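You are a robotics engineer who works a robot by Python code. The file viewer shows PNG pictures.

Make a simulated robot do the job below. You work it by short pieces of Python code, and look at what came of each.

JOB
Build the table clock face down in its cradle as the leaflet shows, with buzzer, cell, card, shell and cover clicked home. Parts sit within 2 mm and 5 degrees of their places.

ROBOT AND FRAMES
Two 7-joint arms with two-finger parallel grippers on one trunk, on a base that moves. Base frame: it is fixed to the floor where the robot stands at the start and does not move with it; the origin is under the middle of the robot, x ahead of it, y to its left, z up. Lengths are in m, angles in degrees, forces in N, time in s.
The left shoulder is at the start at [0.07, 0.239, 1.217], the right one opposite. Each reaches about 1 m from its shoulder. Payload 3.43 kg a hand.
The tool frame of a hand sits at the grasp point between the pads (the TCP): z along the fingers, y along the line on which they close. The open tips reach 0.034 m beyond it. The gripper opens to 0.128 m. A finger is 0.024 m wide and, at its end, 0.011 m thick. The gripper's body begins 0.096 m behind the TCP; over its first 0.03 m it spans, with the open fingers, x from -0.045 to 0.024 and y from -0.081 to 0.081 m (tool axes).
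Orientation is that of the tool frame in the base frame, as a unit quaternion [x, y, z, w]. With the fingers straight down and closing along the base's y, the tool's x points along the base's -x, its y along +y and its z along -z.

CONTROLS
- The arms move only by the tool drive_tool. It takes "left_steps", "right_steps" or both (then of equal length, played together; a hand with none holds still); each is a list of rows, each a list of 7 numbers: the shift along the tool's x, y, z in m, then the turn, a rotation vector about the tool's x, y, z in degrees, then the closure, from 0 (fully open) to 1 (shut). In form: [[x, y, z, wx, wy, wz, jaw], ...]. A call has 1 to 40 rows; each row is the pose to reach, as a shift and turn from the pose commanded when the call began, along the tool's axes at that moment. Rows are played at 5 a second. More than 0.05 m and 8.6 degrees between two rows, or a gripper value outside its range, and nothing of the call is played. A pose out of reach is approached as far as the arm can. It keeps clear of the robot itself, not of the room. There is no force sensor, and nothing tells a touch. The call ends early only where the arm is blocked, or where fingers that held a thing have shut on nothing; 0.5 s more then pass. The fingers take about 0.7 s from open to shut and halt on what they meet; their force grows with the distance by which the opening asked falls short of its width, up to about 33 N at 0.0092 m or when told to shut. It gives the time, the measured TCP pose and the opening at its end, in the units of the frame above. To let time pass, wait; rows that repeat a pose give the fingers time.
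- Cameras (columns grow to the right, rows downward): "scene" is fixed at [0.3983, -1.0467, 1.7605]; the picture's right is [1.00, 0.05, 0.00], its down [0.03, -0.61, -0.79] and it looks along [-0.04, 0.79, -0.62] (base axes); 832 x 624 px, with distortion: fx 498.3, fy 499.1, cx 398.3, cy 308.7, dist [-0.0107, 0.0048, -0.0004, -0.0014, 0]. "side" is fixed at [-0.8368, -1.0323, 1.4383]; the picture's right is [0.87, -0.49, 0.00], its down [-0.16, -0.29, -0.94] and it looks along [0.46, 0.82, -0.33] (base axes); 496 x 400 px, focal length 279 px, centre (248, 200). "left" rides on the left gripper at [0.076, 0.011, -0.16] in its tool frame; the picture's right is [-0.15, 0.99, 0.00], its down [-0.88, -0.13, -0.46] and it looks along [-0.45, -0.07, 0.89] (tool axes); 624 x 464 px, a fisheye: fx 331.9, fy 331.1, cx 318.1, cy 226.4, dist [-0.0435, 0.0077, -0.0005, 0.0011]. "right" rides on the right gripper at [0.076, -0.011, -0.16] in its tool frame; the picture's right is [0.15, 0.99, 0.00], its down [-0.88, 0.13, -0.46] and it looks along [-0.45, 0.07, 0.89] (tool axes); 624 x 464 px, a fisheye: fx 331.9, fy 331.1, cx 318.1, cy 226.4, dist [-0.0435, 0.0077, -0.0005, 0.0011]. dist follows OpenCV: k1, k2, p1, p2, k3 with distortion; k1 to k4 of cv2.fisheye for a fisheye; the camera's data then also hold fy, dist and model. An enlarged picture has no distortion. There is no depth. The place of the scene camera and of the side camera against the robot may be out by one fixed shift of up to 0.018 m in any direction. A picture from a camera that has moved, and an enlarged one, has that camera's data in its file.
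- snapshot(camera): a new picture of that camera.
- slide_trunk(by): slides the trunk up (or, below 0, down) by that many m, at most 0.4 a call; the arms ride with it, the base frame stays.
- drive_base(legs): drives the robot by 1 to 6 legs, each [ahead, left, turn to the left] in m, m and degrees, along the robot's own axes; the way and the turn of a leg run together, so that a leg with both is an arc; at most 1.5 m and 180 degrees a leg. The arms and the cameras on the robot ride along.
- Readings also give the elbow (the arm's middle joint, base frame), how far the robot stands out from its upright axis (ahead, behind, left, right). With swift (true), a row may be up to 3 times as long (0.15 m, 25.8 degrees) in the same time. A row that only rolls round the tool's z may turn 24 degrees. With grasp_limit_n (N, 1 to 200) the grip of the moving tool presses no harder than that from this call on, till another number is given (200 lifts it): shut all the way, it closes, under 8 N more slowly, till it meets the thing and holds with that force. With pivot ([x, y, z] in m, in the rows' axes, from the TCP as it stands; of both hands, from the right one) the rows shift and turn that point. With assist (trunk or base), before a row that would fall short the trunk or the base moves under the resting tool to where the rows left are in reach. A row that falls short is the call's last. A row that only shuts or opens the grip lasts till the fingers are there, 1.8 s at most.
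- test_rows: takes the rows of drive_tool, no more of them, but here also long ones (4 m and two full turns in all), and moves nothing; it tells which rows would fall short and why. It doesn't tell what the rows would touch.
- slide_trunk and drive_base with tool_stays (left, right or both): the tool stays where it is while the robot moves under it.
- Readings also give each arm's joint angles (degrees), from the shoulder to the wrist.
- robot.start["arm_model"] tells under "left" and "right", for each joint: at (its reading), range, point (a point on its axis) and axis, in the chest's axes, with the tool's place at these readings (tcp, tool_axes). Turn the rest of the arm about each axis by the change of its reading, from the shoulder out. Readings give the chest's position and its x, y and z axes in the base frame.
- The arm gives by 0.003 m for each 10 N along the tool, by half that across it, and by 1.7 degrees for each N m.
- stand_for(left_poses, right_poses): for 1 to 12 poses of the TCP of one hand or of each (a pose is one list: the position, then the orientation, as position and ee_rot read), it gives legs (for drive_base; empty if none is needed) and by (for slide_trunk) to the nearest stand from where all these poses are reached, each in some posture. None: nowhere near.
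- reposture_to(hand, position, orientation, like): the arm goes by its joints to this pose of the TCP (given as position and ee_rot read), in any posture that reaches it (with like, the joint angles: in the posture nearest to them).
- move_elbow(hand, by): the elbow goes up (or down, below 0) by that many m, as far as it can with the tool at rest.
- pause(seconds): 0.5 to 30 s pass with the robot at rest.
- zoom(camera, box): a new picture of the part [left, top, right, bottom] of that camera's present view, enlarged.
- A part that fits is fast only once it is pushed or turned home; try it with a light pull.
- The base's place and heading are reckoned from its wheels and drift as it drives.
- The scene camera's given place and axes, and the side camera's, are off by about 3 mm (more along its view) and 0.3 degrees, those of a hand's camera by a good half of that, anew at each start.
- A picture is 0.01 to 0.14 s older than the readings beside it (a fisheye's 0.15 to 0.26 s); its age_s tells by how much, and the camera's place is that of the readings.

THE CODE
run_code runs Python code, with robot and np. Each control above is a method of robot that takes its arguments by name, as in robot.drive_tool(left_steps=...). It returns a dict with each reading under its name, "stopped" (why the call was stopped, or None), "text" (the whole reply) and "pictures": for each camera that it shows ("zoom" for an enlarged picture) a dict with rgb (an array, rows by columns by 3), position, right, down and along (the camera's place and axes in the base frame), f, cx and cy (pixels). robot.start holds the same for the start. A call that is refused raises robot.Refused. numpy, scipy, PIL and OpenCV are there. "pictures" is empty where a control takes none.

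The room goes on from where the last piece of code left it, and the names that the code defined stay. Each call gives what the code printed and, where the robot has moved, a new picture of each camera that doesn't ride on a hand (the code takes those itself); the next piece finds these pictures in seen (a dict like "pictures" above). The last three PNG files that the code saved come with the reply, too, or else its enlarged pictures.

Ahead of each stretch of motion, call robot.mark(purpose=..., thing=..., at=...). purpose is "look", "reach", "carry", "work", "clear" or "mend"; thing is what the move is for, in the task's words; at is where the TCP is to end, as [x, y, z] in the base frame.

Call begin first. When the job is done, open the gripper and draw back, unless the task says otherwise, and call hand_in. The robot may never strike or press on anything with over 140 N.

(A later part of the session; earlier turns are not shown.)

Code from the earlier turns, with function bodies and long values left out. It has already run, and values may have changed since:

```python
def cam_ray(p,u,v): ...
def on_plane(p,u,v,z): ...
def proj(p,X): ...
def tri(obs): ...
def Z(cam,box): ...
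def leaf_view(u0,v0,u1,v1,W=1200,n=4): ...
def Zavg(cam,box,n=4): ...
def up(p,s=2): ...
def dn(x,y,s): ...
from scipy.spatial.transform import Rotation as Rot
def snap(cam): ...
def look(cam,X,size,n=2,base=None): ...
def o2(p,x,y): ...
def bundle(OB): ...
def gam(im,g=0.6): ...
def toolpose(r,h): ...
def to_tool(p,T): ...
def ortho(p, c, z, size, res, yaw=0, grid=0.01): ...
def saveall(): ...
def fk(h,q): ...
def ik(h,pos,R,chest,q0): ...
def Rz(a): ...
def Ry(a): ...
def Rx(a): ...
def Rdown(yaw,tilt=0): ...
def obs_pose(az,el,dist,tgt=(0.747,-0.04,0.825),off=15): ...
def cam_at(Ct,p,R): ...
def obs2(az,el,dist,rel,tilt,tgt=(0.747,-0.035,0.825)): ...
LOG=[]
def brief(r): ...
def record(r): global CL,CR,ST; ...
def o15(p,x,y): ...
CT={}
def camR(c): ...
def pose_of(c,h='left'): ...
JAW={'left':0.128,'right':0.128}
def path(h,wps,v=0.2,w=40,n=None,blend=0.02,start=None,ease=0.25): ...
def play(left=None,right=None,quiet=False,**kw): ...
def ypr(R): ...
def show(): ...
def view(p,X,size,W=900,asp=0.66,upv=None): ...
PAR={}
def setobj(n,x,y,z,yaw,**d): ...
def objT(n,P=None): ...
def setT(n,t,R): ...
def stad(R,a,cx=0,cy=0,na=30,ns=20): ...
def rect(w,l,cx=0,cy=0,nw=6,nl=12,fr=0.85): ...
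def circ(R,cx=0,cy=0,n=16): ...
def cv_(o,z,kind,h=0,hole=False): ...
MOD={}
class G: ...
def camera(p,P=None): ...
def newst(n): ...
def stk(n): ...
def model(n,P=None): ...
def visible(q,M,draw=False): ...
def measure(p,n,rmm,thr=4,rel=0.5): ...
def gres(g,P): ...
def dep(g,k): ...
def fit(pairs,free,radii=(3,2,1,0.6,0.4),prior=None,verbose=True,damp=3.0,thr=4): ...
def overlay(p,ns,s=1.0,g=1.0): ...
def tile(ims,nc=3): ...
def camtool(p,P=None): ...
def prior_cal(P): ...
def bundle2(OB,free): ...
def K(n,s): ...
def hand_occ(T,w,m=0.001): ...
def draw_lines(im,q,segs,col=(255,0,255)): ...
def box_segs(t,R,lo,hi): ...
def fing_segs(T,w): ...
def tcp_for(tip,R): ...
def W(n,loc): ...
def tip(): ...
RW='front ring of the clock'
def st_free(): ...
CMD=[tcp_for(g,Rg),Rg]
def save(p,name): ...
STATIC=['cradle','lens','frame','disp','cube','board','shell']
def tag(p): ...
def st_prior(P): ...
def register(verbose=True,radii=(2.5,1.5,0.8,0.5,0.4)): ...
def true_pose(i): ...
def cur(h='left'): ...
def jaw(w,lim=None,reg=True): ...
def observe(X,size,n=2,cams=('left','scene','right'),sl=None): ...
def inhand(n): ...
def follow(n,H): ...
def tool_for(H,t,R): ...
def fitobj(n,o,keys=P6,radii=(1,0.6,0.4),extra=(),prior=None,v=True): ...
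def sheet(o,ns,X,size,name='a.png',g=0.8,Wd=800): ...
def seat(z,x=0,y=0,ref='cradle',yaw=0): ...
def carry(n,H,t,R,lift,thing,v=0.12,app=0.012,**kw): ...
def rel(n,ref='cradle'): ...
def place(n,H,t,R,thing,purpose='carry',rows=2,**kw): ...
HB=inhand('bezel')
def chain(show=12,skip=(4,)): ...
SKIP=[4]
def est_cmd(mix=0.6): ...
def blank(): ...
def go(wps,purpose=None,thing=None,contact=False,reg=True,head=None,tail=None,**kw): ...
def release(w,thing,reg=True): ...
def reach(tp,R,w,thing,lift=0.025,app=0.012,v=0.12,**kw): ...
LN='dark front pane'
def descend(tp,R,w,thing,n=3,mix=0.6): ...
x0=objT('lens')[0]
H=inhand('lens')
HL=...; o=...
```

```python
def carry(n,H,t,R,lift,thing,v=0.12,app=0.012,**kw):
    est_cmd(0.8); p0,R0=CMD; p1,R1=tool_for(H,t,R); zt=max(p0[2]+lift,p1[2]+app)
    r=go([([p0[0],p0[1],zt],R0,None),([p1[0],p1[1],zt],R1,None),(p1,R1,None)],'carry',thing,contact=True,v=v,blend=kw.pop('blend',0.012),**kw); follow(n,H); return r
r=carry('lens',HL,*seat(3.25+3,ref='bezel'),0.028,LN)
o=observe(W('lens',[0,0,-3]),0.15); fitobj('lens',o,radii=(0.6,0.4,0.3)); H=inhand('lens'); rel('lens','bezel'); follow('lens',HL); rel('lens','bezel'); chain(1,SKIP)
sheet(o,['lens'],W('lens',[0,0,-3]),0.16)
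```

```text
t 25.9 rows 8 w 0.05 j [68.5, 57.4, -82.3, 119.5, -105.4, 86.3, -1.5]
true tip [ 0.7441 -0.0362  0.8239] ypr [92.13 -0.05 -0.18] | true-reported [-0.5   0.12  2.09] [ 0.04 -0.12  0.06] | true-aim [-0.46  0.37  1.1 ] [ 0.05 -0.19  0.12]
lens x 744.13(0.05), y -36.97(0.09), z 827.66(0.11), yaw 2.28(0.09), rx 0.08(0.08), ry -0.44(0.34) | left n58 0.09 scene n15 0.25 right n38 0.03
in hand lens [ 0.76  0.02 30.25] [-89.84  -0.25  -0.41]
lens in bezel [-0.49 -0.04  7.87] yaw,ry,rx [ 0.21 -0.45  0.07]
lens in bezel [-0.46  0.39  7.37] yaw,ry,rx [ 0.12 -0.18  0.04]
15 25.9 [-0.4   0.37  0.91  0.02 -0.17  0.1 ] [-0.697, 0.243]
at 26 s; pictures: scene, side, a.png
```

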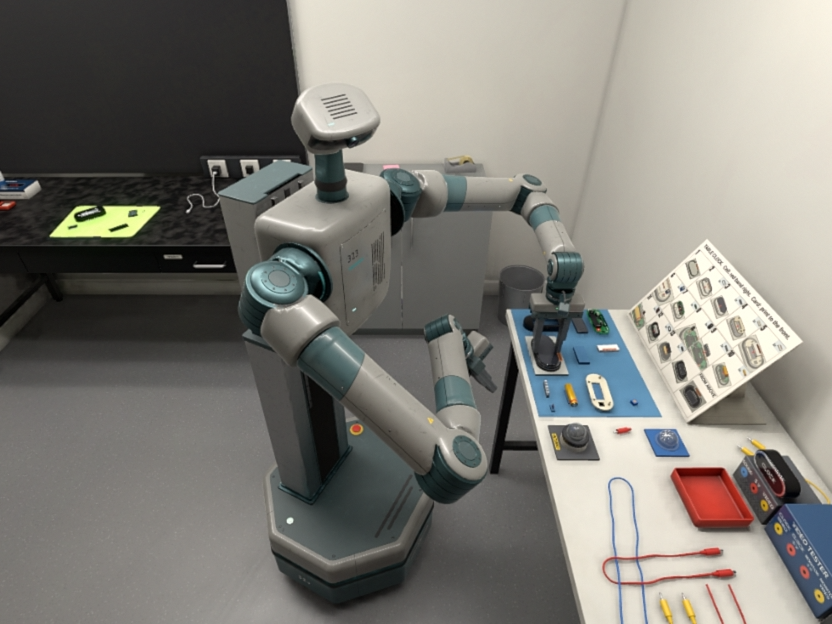

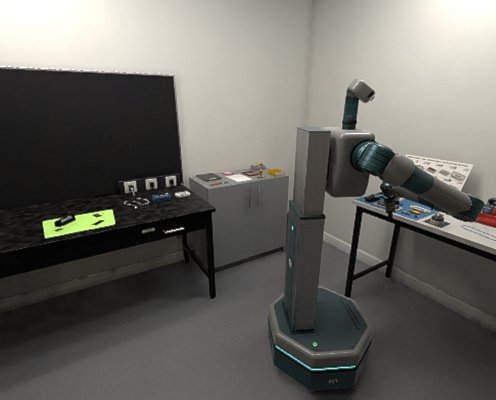

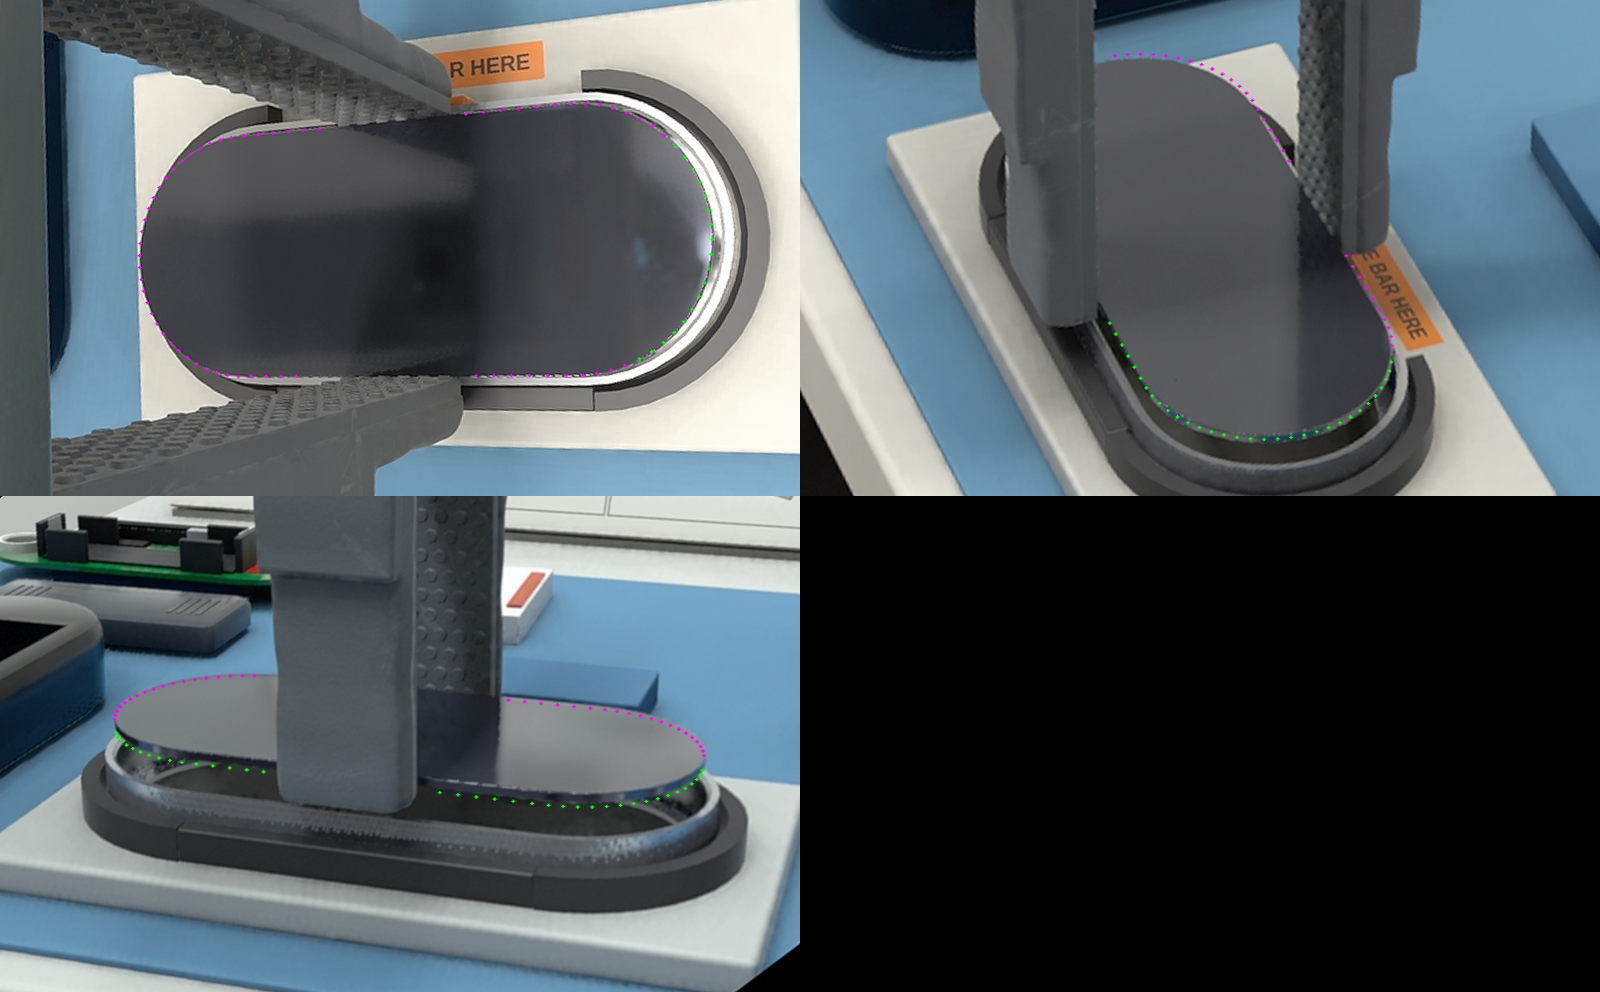

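```python
rp=register(True)
fitobj('lens',o,radii=(1.5,1,0.6,0.4,0.3)); H=inhand('lens'); rel('lens','bezel')
print(tip())
save(tile([overlay(p,[n]) for p,n in rp]+[overlay(o['scene'],['lens','cradle','mat'])[:624,100:724]],3),'a.png')
```

```text
l15/cradle n72 0.02 | l15/frame n133 0.03 | l15/disp n64 0.02 | l15/mat n32 0.31 | r15/cradle n59 0.03 | r15/shell n92 0.01 | r15/frame n128 0.04
st.l15.0 0.82(0.09), st.l15.1 0.82(0.10), st.l15.2 -1.86(0.07), st.l15.3 -0.97(0.39), st.l15.4 -1.35(0.40), st.l15.5 -1.80(0.21), st.r15.0 -1.55(0.14), st.r15.1 -1.02(0.20), st.r15.2 0.44(0.15), st.r15.3 0.76(0.41), st.r15.4 2.00(0.42), st.r15.5 -1.10(0.32)
true tip [ 0.7441 -0.0362  0.8239] ypr [92.13 -0.05 -0.18] | true-reported [-0.5   0.12  2.1 ] [ 0.04 -0.12  0.06] | true-aim [-0.47  0.38  1.1 ] [ 0.05 -0.19  0.12]
lens x 744.13(0.05), y -36.97(0.09), z 827.66(0.11), yaw 2.29(0.09), rx 0.08(0.08), ry -0.44(0.34) | left n58 0.09 scene n15 0.25 right n38 0.03
in hand lens [ 0.76  0.02 30.25] [-89.84  -0.25  -0.41]
lens in bezel [-0.49 -0.05  7.87] yaw,ry,rx [ 0.21 -0.44  0.07]
[ 0.7441 -0.0362  0.8239]
at 26 s; pictures: a.png
```

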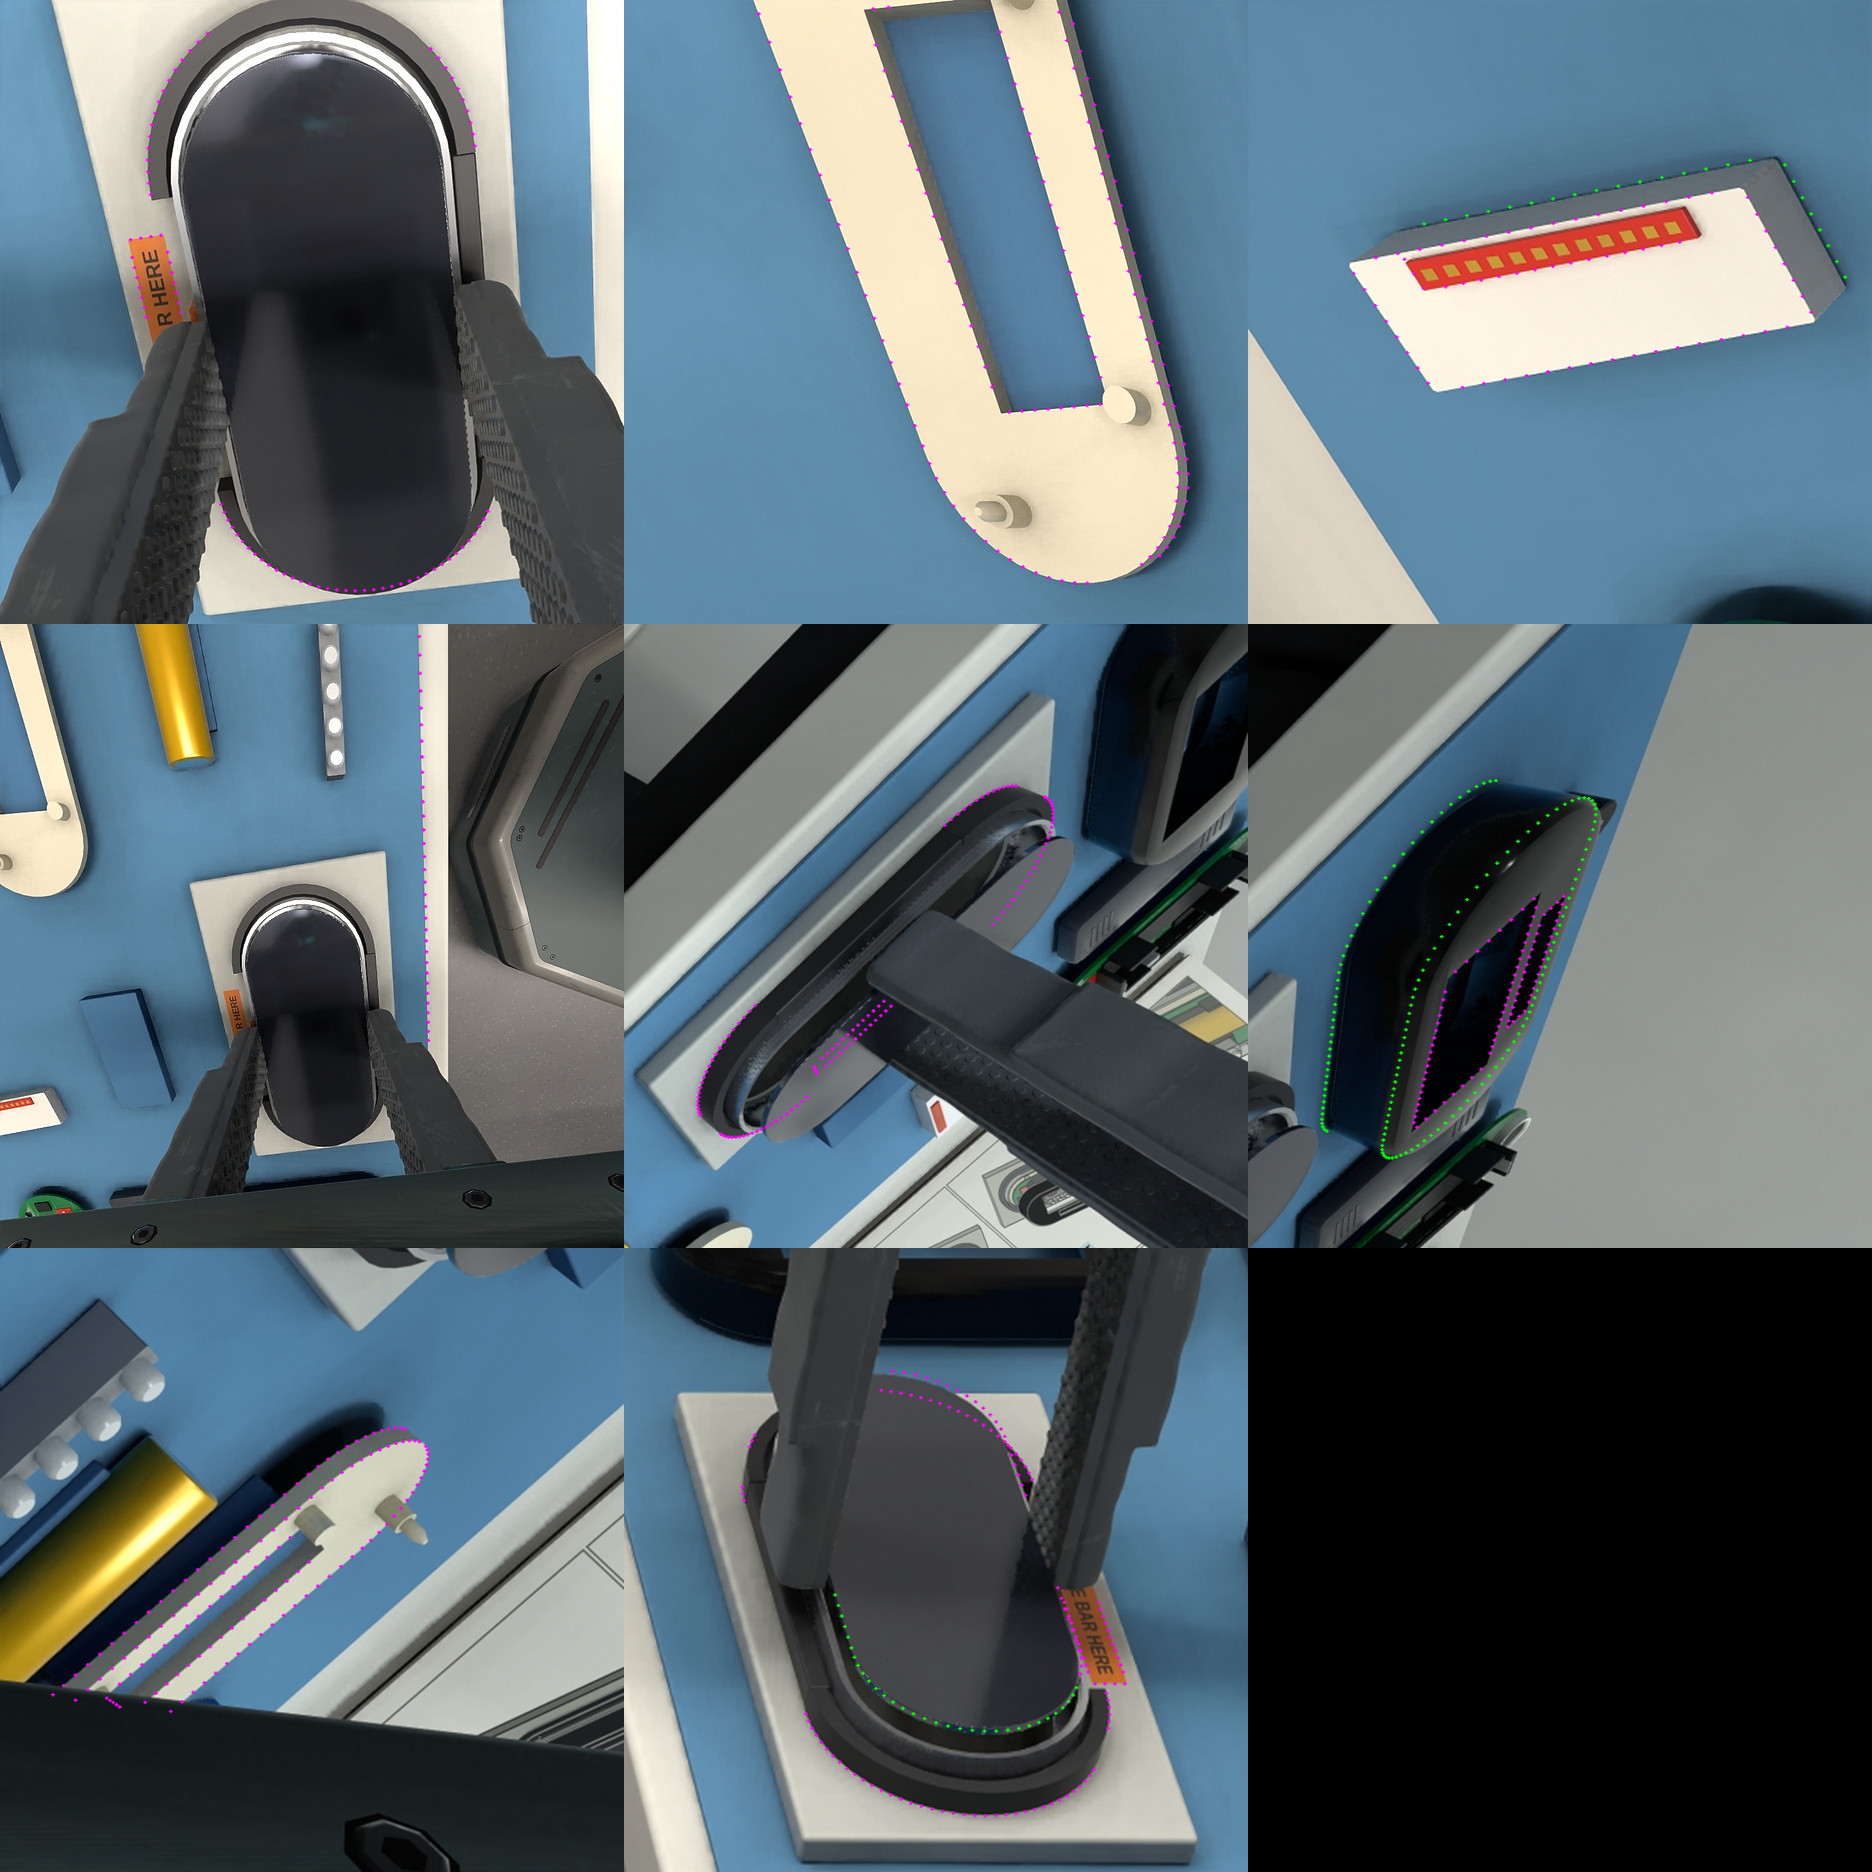

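```python
print([p['age_s'] for p in o.values()],[l[1]['age_s'] for l in LOG])
def soften(rows):
    a=np.array(rows[-2]) if len(rows)>1 else np.r_[np.zeros(6),rows[-1][6]]; b=np.array(rows[-1]); d=np.linalg.norm((b-a)[:3])
    f=min(0.1,0.00015/max(d,1e-9)); m=b+(a-b)*f; m[6]=b[6]
    return rows[:-1]+[[float(x) for x in m],rows[-1]]
_path=path
def path(*a,**k): return soften(_path(*a,**k))
SKIP[:]=[3,4,5,6,8,9,10,11,12,13,15]
est_cmd(1.0)
r=place('lens',HL,*seat(3.25+0.4,ref='bezel'),LN,rows=2,contact=True)
o=observe(W('lens',[0,0,-3]),0.15); fitobj('lens',o,radii=(0.6,0.4,0.3)); H=inhand('lens'); rel('lens','bezel'); follow('lens',HL); rel('lens','bezel'); chain(12,SKIP)
sheet(o,['lens'],W('lens',[0,0,-3]),0.16)
```

```text
[0.167, 0.06, 0.194] [0.156, 0.165, 0.152, 0.166, 0.163, 0.178, 0.175, 0.168, 0.167, 0.181, 0.163, 0.159, 0.156, 0.171, 0.167]
t 26.6 rows 3 w 0.05 j [68.3, 57.3, -82.4, 119.3, -105.5, 86.1, -1.6]
true tip [ 0.7442 -0.0369  0.8212] ypr [92.1   0.01 -0.18] | true-reported [-0.27 -0.5   1.59] [ 0.03 -0.07 -0.04] | true-aim [-0.43 -0.33  0.99] [ 0.04 -0.13  0.09]
lens x 744.00(0.05), y -37.58(0.10), z 824.45(0.12), yaw 2.21(0.08), rx 0.06(0.09), ry -0.77(0.34) | left n60 0.05 scene n30 0.21 right n39 0.05
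in hand lens [ 0.65  0.18 30.75] [-89.9   -0.22  -0.79]
lens in bezel [-0.65 -0.65  4.66] yaw,ry,rx [ 0.13 -0.77  0.03]
lens in bezel [-0.46 -0.32  4.65] yaw,ry,rx [ 0.09 -0.13  0.04]
5 10.5 [-0.28  0.85  0.14 -0.1  -0.12  0.  ] [-0.697, 0.243]
6 11.4 [ 0.2  -0.08  0.78  0.09 -0.3  -0.1 ] [-0.697, 0.243]
7 12.8 [ 0.22  0.39 -0.37  0.07 -0.01 -0.08] [-0.697, 0.243]
8 16.6 [-0.48 -1.1   0.22 -0.16  0.02  0.25] [-0.697, 0.243]
9 17.4 [-0.23 -0.73  1.34  0.07  0.04  0.06] [-0.697, 0.243]
10 18.7 [-0.08 -0.12  1.63  0.31  0.01 -0.09] [-0.697, 0.243]
11 19.2 [ 0.1   0.01  1.22  0.11  0.08 -0.04] [-0.697, 0.243]
12 21.5 [-0.27 -0.95  0.61  0.02 -0.07 -0.11] [-0.697, 0.243]
13 22.7 [-0.5  -0.79 -0.12 -0.08 -0.19 -0.09] [-0.697, 0.243]
14 23.9 [ 0.05 -0.23 -0.24 -0.12  0.02 -0.05] [-0.697, 0.243]
15 25.9 [-0.53  0.16  1.41  0.05 -0.17  0.12] [-0.697, 0.243]
16 26.6 [-0.28 -0.14  0.71  0.02 -0.12  0.05] [-0.697, 0.243]
at 27 s; pictures: scene, side, a.png
```

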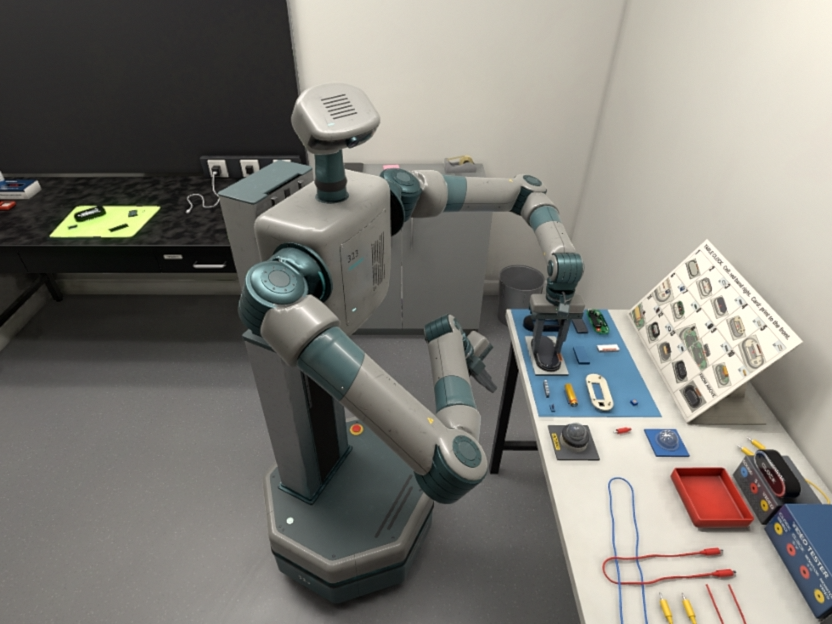

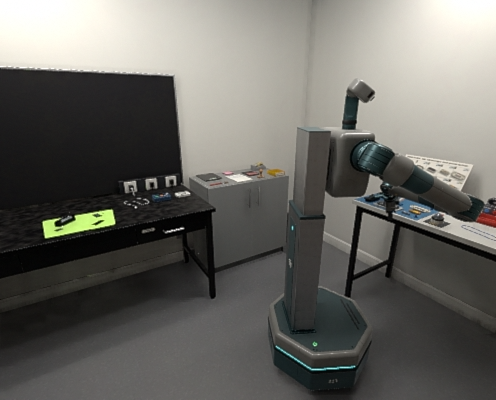

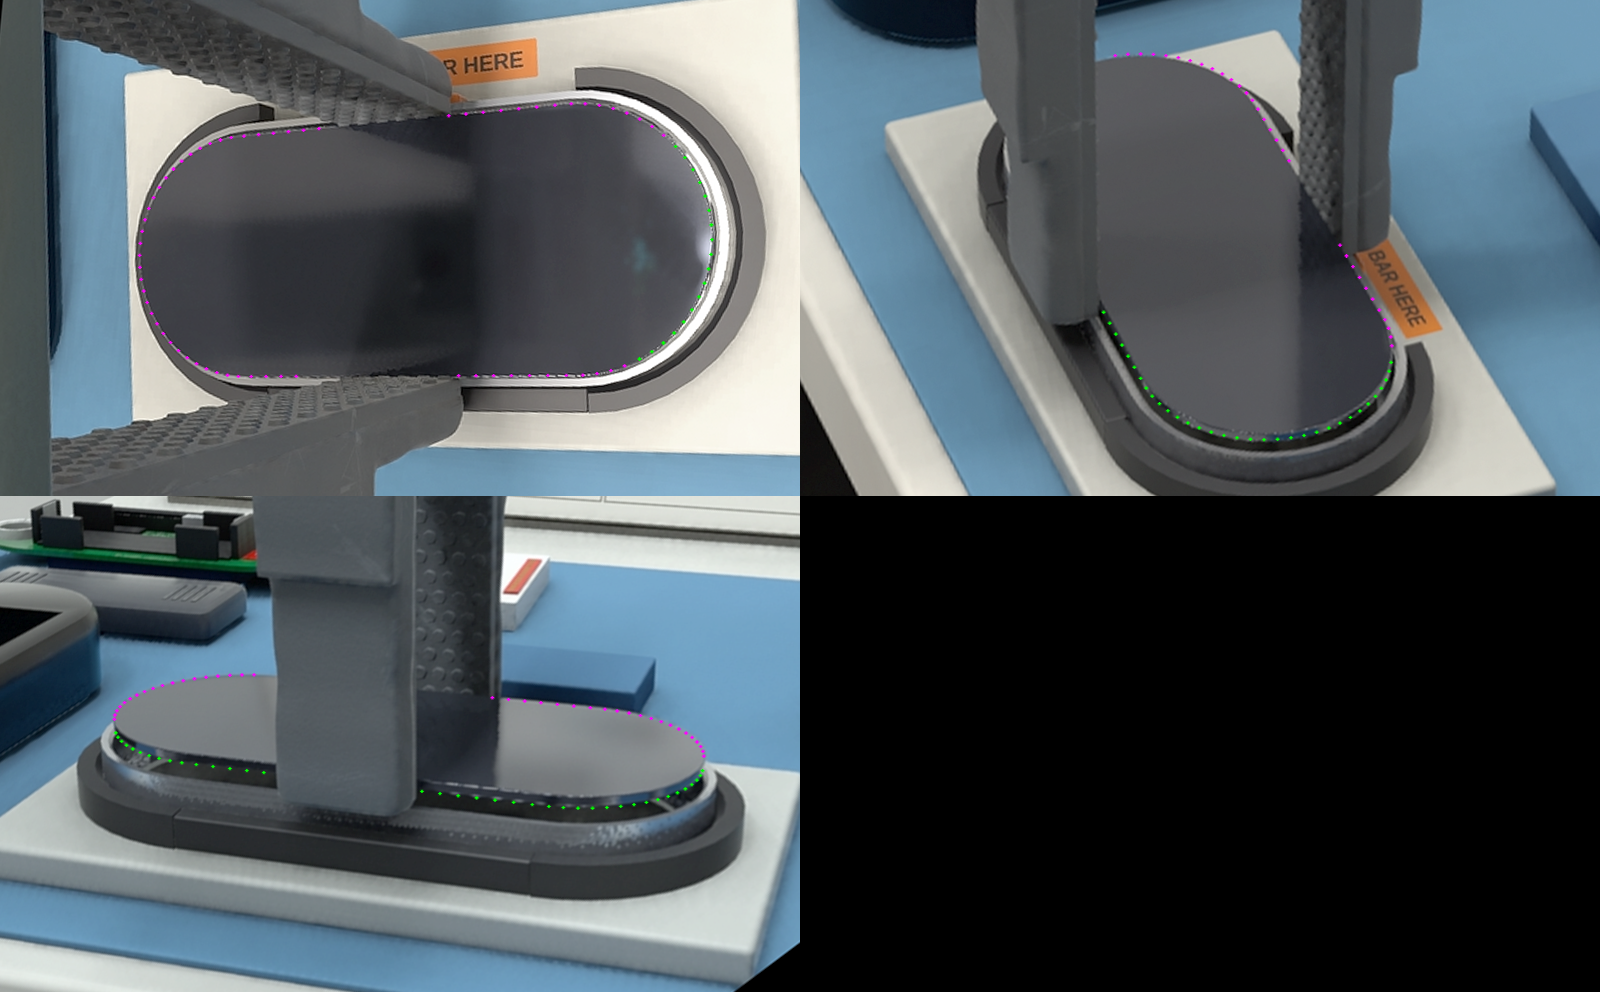

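```python
path=_path
def settle(s=0.5):
    r=robot.pause(seconds=s); record(r); print('t',r['time'],'w',r['left_gripper_width']); register(False)
SKIP.append(16)
settle(); follow('lens',HL)
o=observe(W('lens',[0,0,-3]),0.15); fitobj('lens',o,radii=(0.6,0.4,0.3)); H=inhand('lens'); rel('lens','bezel'); follow('lens',HL); rel('lens','bezel'); chain(4,SKIP)
e1=tag(look('left',W('lens',[0,-48,-3]),0.06,2,CL)); v=view(e1,W('lens',[0,-48,-3]),0.07,900,1,[1,0,0]); save(overlay(v,['lens','bezel']),'a.png')
```

```text
t 27.1 w 0.05
true tip [ 0.7442 -0.037   0.8205] ypr [92.1  -0.02 -0.16] | true-reported [-0.26 -0.59  0.87] [ 0.05 -0.07 -0.04] | true-aim [-0.42 -0.39  0.29] [ 0.06 -0.16  0.09]
lens x 744.18(0.05), y -37.32(0.10), z 823.88(0.12), yaw 1.97(0.10), rx -0.17(0.08), ry -0.03(0.34) | left n61 0.08 scene n29 0.08 right n39 0.04
in hand lens [ 0.34  0.01 30.61] [-90.12   0.    -0.01]
lens in bezel [-0.46 -0.39  4.09] yaw,ry,rx [-0.11 -0.02 -0.17]
lens in bezel [-0.43 -0.37  3.94] yaw,ry,rx [ 0.08 -0.16  0.06]
14 23.9 [ 0.04 -0.21 -0.04 -0.13  0.04 -0.05] [-0.697, 0.243]
15 25.9 [-0.54  0.18  1.65  0.05 -0.14  0.12] [-0.697, 0.243]
16 26.6 [-0.28 -0.12  0.96  0.02 -0.1   0.05] [-0.697, 0.243]
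17 27.1 [-0.26 -0.17  0.25  0.04 -0.12  0.05] [-0.697, 0.243]
at 27 s; pictures: scene, side, a.png
```

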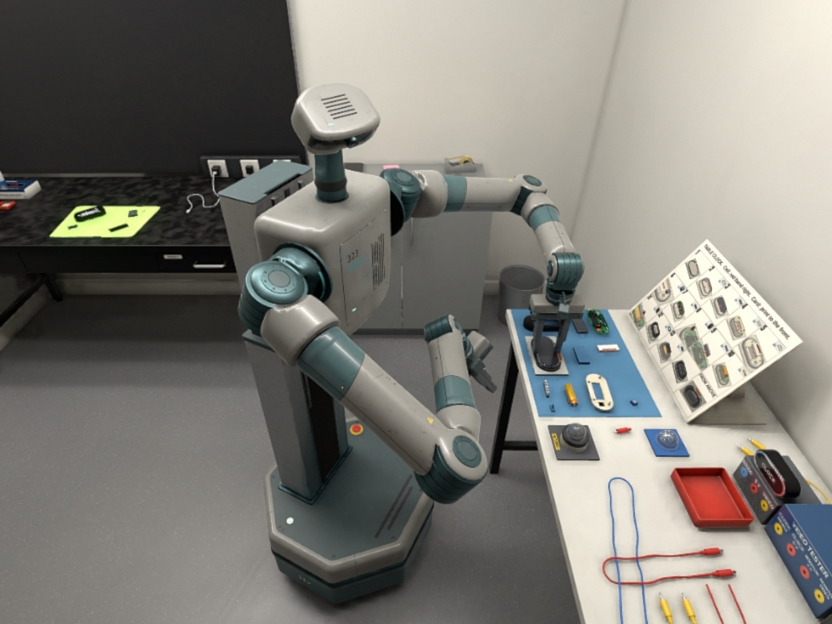

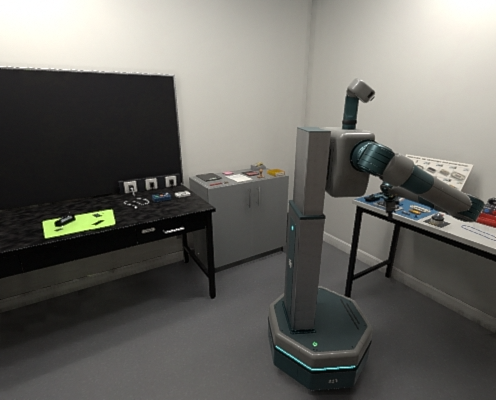

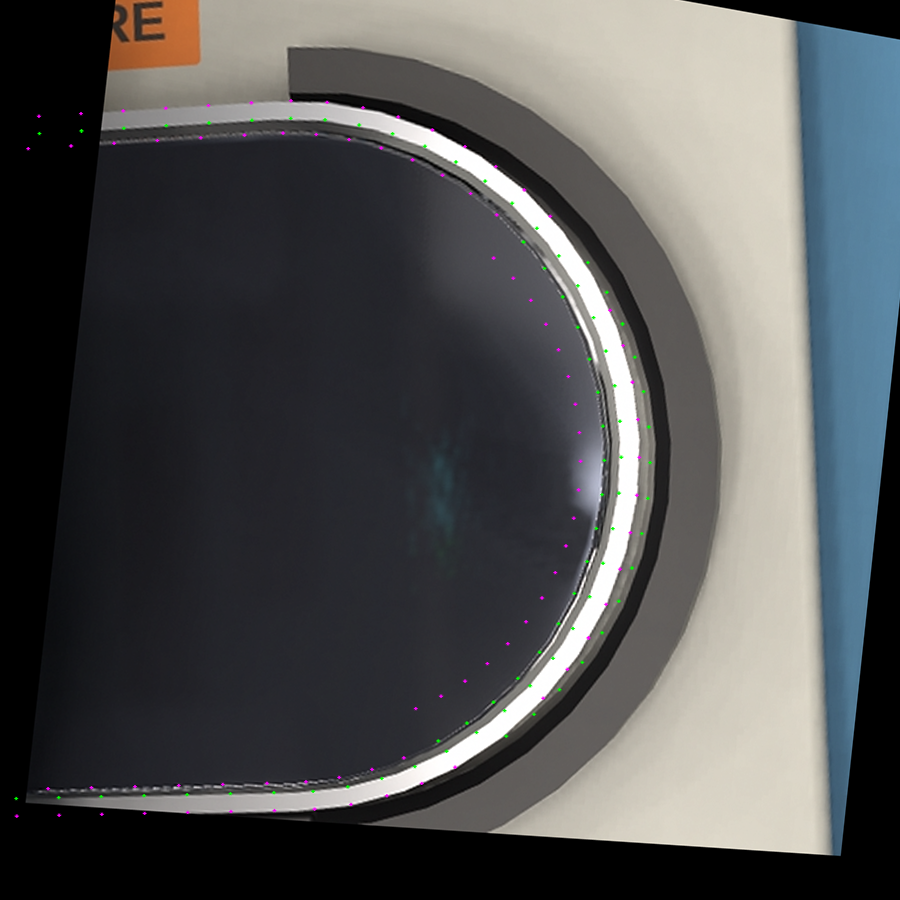

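```python
r=place('lens',HL,*seat(3.25+0.3,ref='bezel'),LN,rows=1,reg=False); SKIP.append(len(LOG))
settle(); follow('lens',HL); a,e=rel('lens','bezel')
if np.hypot(a[0],a[1])<0.3:
    release(0.060,LN)
    setT('lens',*seat(-8.5,ref='bezel'))
o=observe(W('lens',[0,0,0]),0.15); sheet(o,['lens'],W('lens',[0,0,0]),0.16); chain(4,SKIP)
```

```text
t 27.6 rows 1 w 0.05 j [68.3, 57.3, -82.4, 119.3, -105.6, 86.1, -1.6]
t 28.1 w 0.05
true tip [ 0.7443 -0.0368  0.8205] ypr [92.08 -0.   -0.19] | true-reported [-0.28 -0.57  0.95] [ 0.05 -0.06 -0.04] | true-aim [-0.25 -0.17  0.43] [ 0.04 -0.15  0.07]
lens in bezel [-0.26 -0.16  3.98] yaw,ry,rx [ 0.07 -0.15  0.04]
16 26.6 [-0.15  0.01  0.85 -0.01 -0.06  0.02] [-0.697, 0.243]
17 27.1 [-0.12 -0.04  0.14  0.01 -0.08  0.01] [-0.697, 0.243]
18 27.6 [-0.16  0.3  -0.36  0.01 -0.17  0.11] [-0.697, 0.243]
19 28.1 [-0.37 -0.21  0.56  0.05 -0.23  0.08] [-0.697, 0.243]
at 28 s; pictures: scene, side, a.png
```

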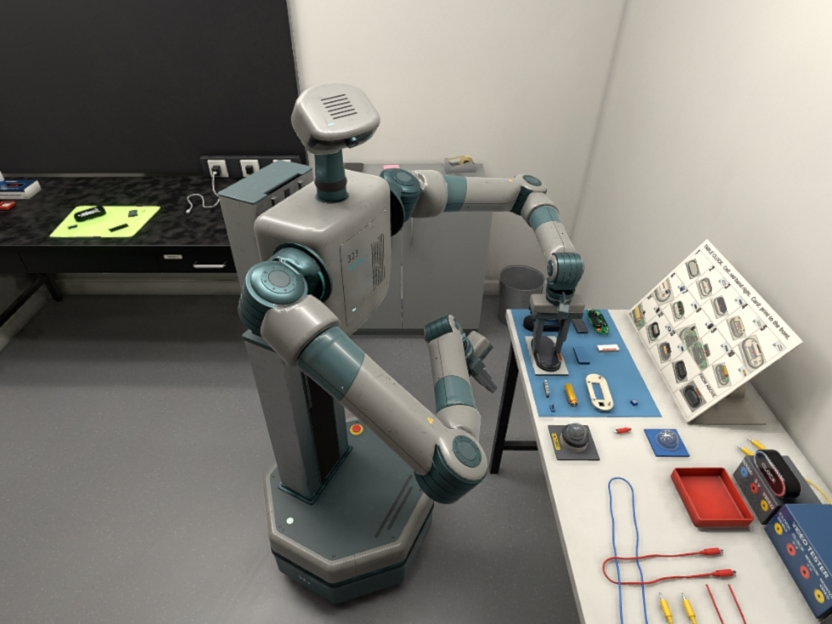

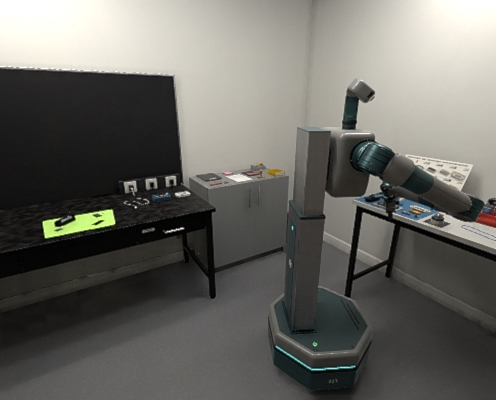

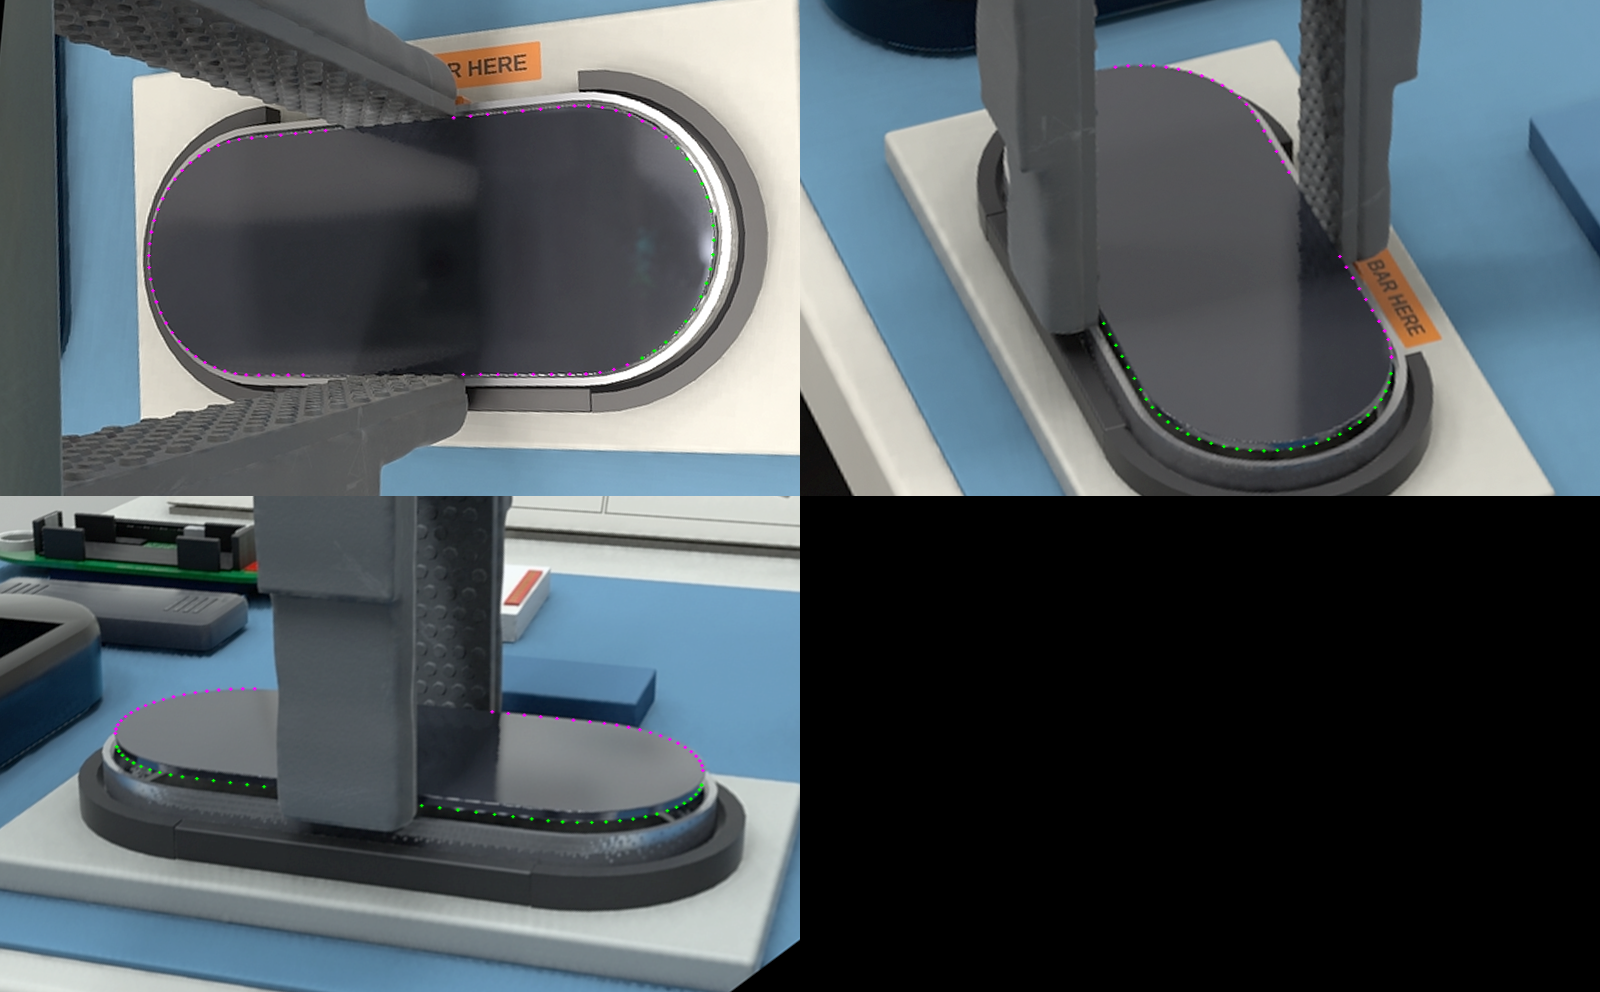

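```python
release(0.060,LN)
setT('lens',*seat(-8.5,ref='bezel'))
o=observe(W('lens',[0,0,0]),0.15); sheet(o,['lens'],W('lens',[0,0,0]),0.16); chain(2,SKIP)
```

```text
t 28.6 w 0.0601
true tip [ 0.7444 -0.0362  0.8194] ypr [92.05  0.06 -0.22] | true-reported [-0.71 -1.7   0.59] [ 0.05 -0.1   0.06] | true-aim [-0.16  0.39 -0.68] [ 0.01 -0.08  0.04]
19 28.1 [-0.31 -0.27  0.73  0.05 -0.19  0.08] [-0.697, 0.243]
20 28.6 [-0.21  0.28 -0.38  0.02 -0.12  0.04] [-0.697, 0.243]
at 29 s; pictures: scene, side, a.png
```

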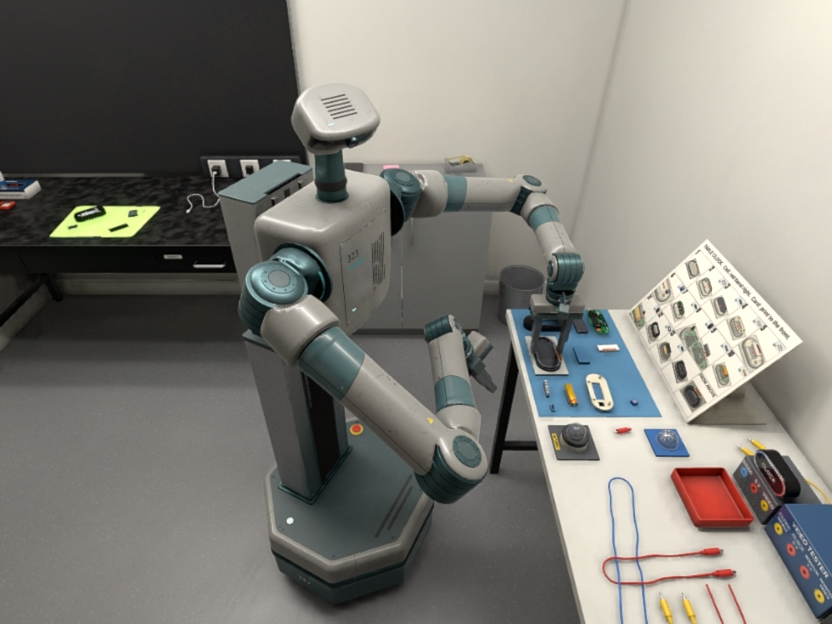

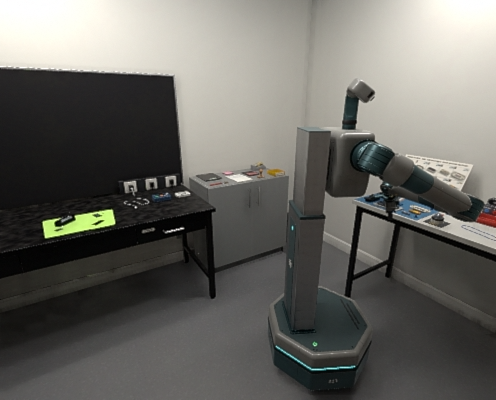

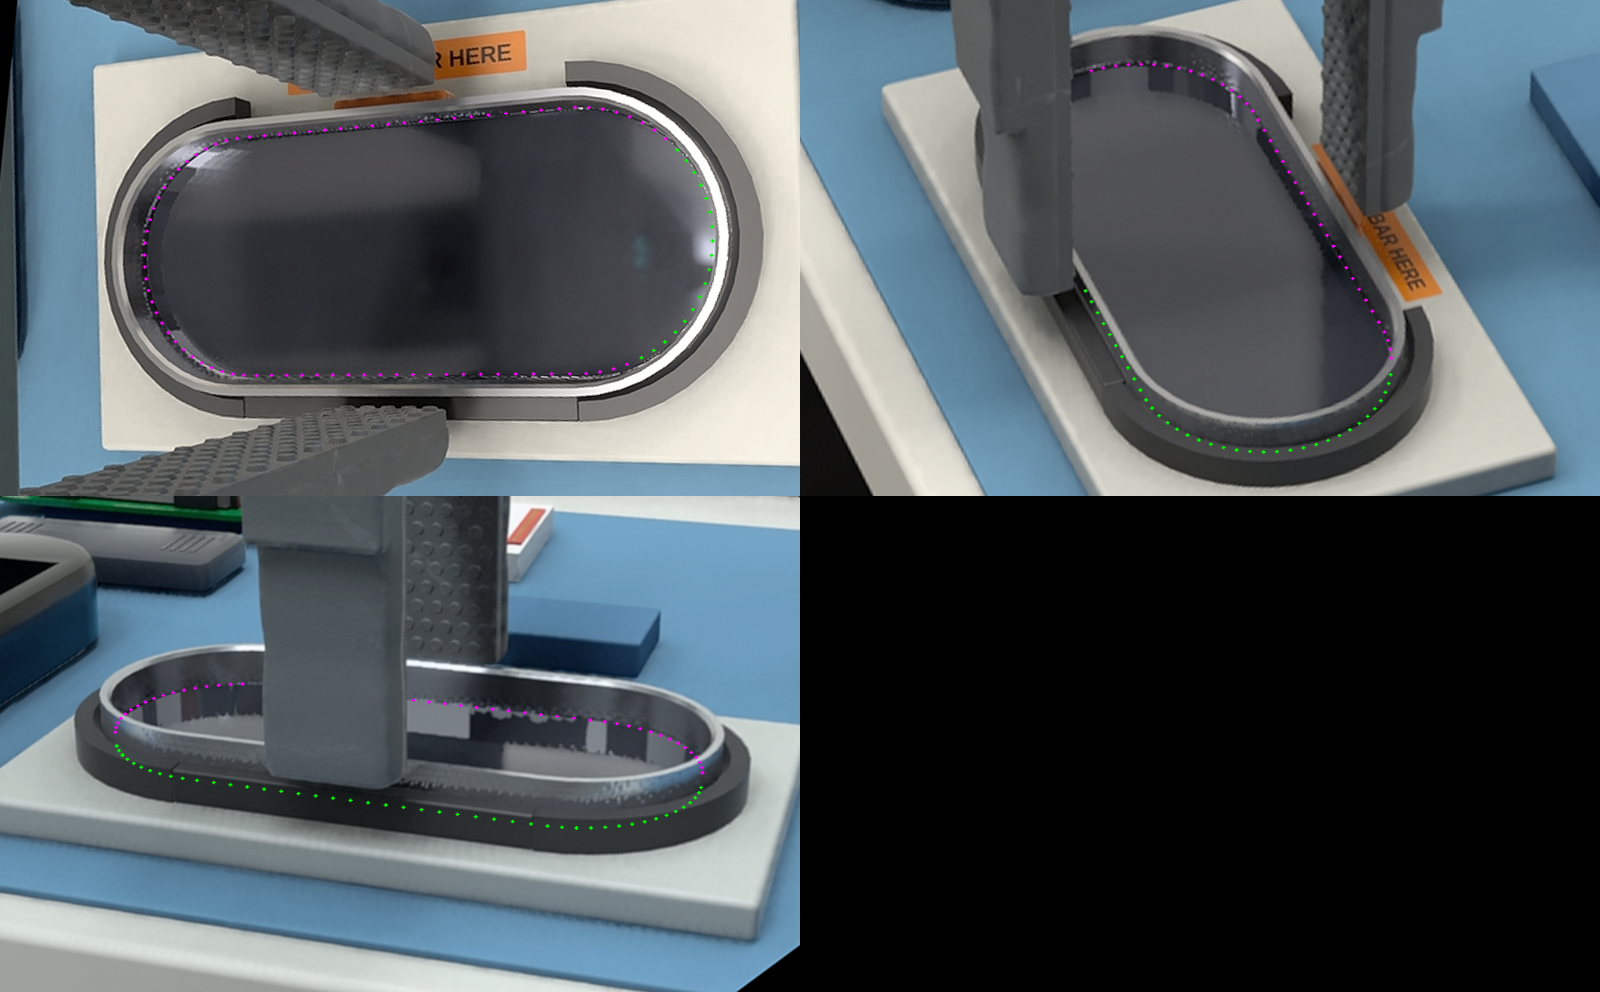

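```python
FM='beige display frame'
r=reach(W('frame',[0,0,6]),Rdown(90+PAR['frame.yaw']),0.062,FM); SKIP.append(len(LOG))
o=observe(W('bezel',[0,0,-5]),0.15,cams=('scene','right')); fitobj('bezel',o,'x y yaw',radii=(0.7,0.5,0.4)); rel('bezel'); sheet(o,[],W('bezel',[0,0,-5]),0.15,'b.png')
x0=objT('frame')[0]; STATIC.remove('frame')
o=observe(W('frame',[0,0,0]),0.14); fitobj('frame',o,'x y yaw')
if np.linalg.norm(objT('frame')[0]-x0)<0.0005 and measure(o['scene'],'frame',0.4) is not None and np.median(np.abs(gres(measure(o['scene'],'frame',0.4),PAR)))<0.15:
    STATIC.append('frame')
    r=descend(W('frame',[0,0,-2.4]),Rdown(90+PAR['frame.yaw']),0.058,FM,mix=1); SKIP.append(len(LOG)); H=inhand('frame')
    STATIC.remove('frame')
    o=observe(W('frame',[0,0,0]),0.14)
chain(3,SKIP); sheet(o,['frame'],W('frame',[0,0,0]),0.16)
```

```text
t 32.0 rows 13 w 0.0601 j [72.8, 36.1, -81.3, 88.3, -104.1, 87.9, -16.0]
true tip [ 0.8544 -0.1736  0.8193] ypr [87.95  0.06  0.02] | true-reported [-0.69 -1.26  0.75] [-0.12  0.14 -0.02] | true-aim [-0.26 -0.1   0.33] [0.02 0.06 0.16]
bezel x 744.12(0.03), y -37.49(0.05), yaw 2.09(0.06) | scene n111 0.02 right n98 0.08
bezel in cradle [-0.33 -0.14 11.95] yaw,ry,rx [-0.03  0.   -0.  ]
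frame x 854.74(0.03), y -173.52(0.04), yaw -2.19(0.04) | left n104 0.03 scene n173 0.02 right n95 0.05
t 33.0 rows 3 w 0.0571 j [72.2, 35.8, -81.5, 87.5, -104.5, 87.3, -16.5]
true tip [ 0.8552 -0.1735  0.8109] ypr [87.98  0.12  0.07] | true-reported [-1.98 -0.46  1.15] [-0.03  0.16  0.06] | true-aim [0.44 0.04 0.36] [0.07 0.12 0.17]
in hand frame [ 0.06  0.44 31.96] [-90.17   0.06  -0.12]
20 28.6 [-0.21  0.28 -0.38  0.02 -0.12  0.04] [-0.697, 0.243]
21 32.0 [-0.24  0.01  0.14  0.07  0.    0.19] [-0.697, 0.243]
22 33.0 [0.44 0.04 0.36 0.07 0.12 0.17] [-0.697, 0.243]
at 33 s; pictures: scene, side, b.png, a.png
```

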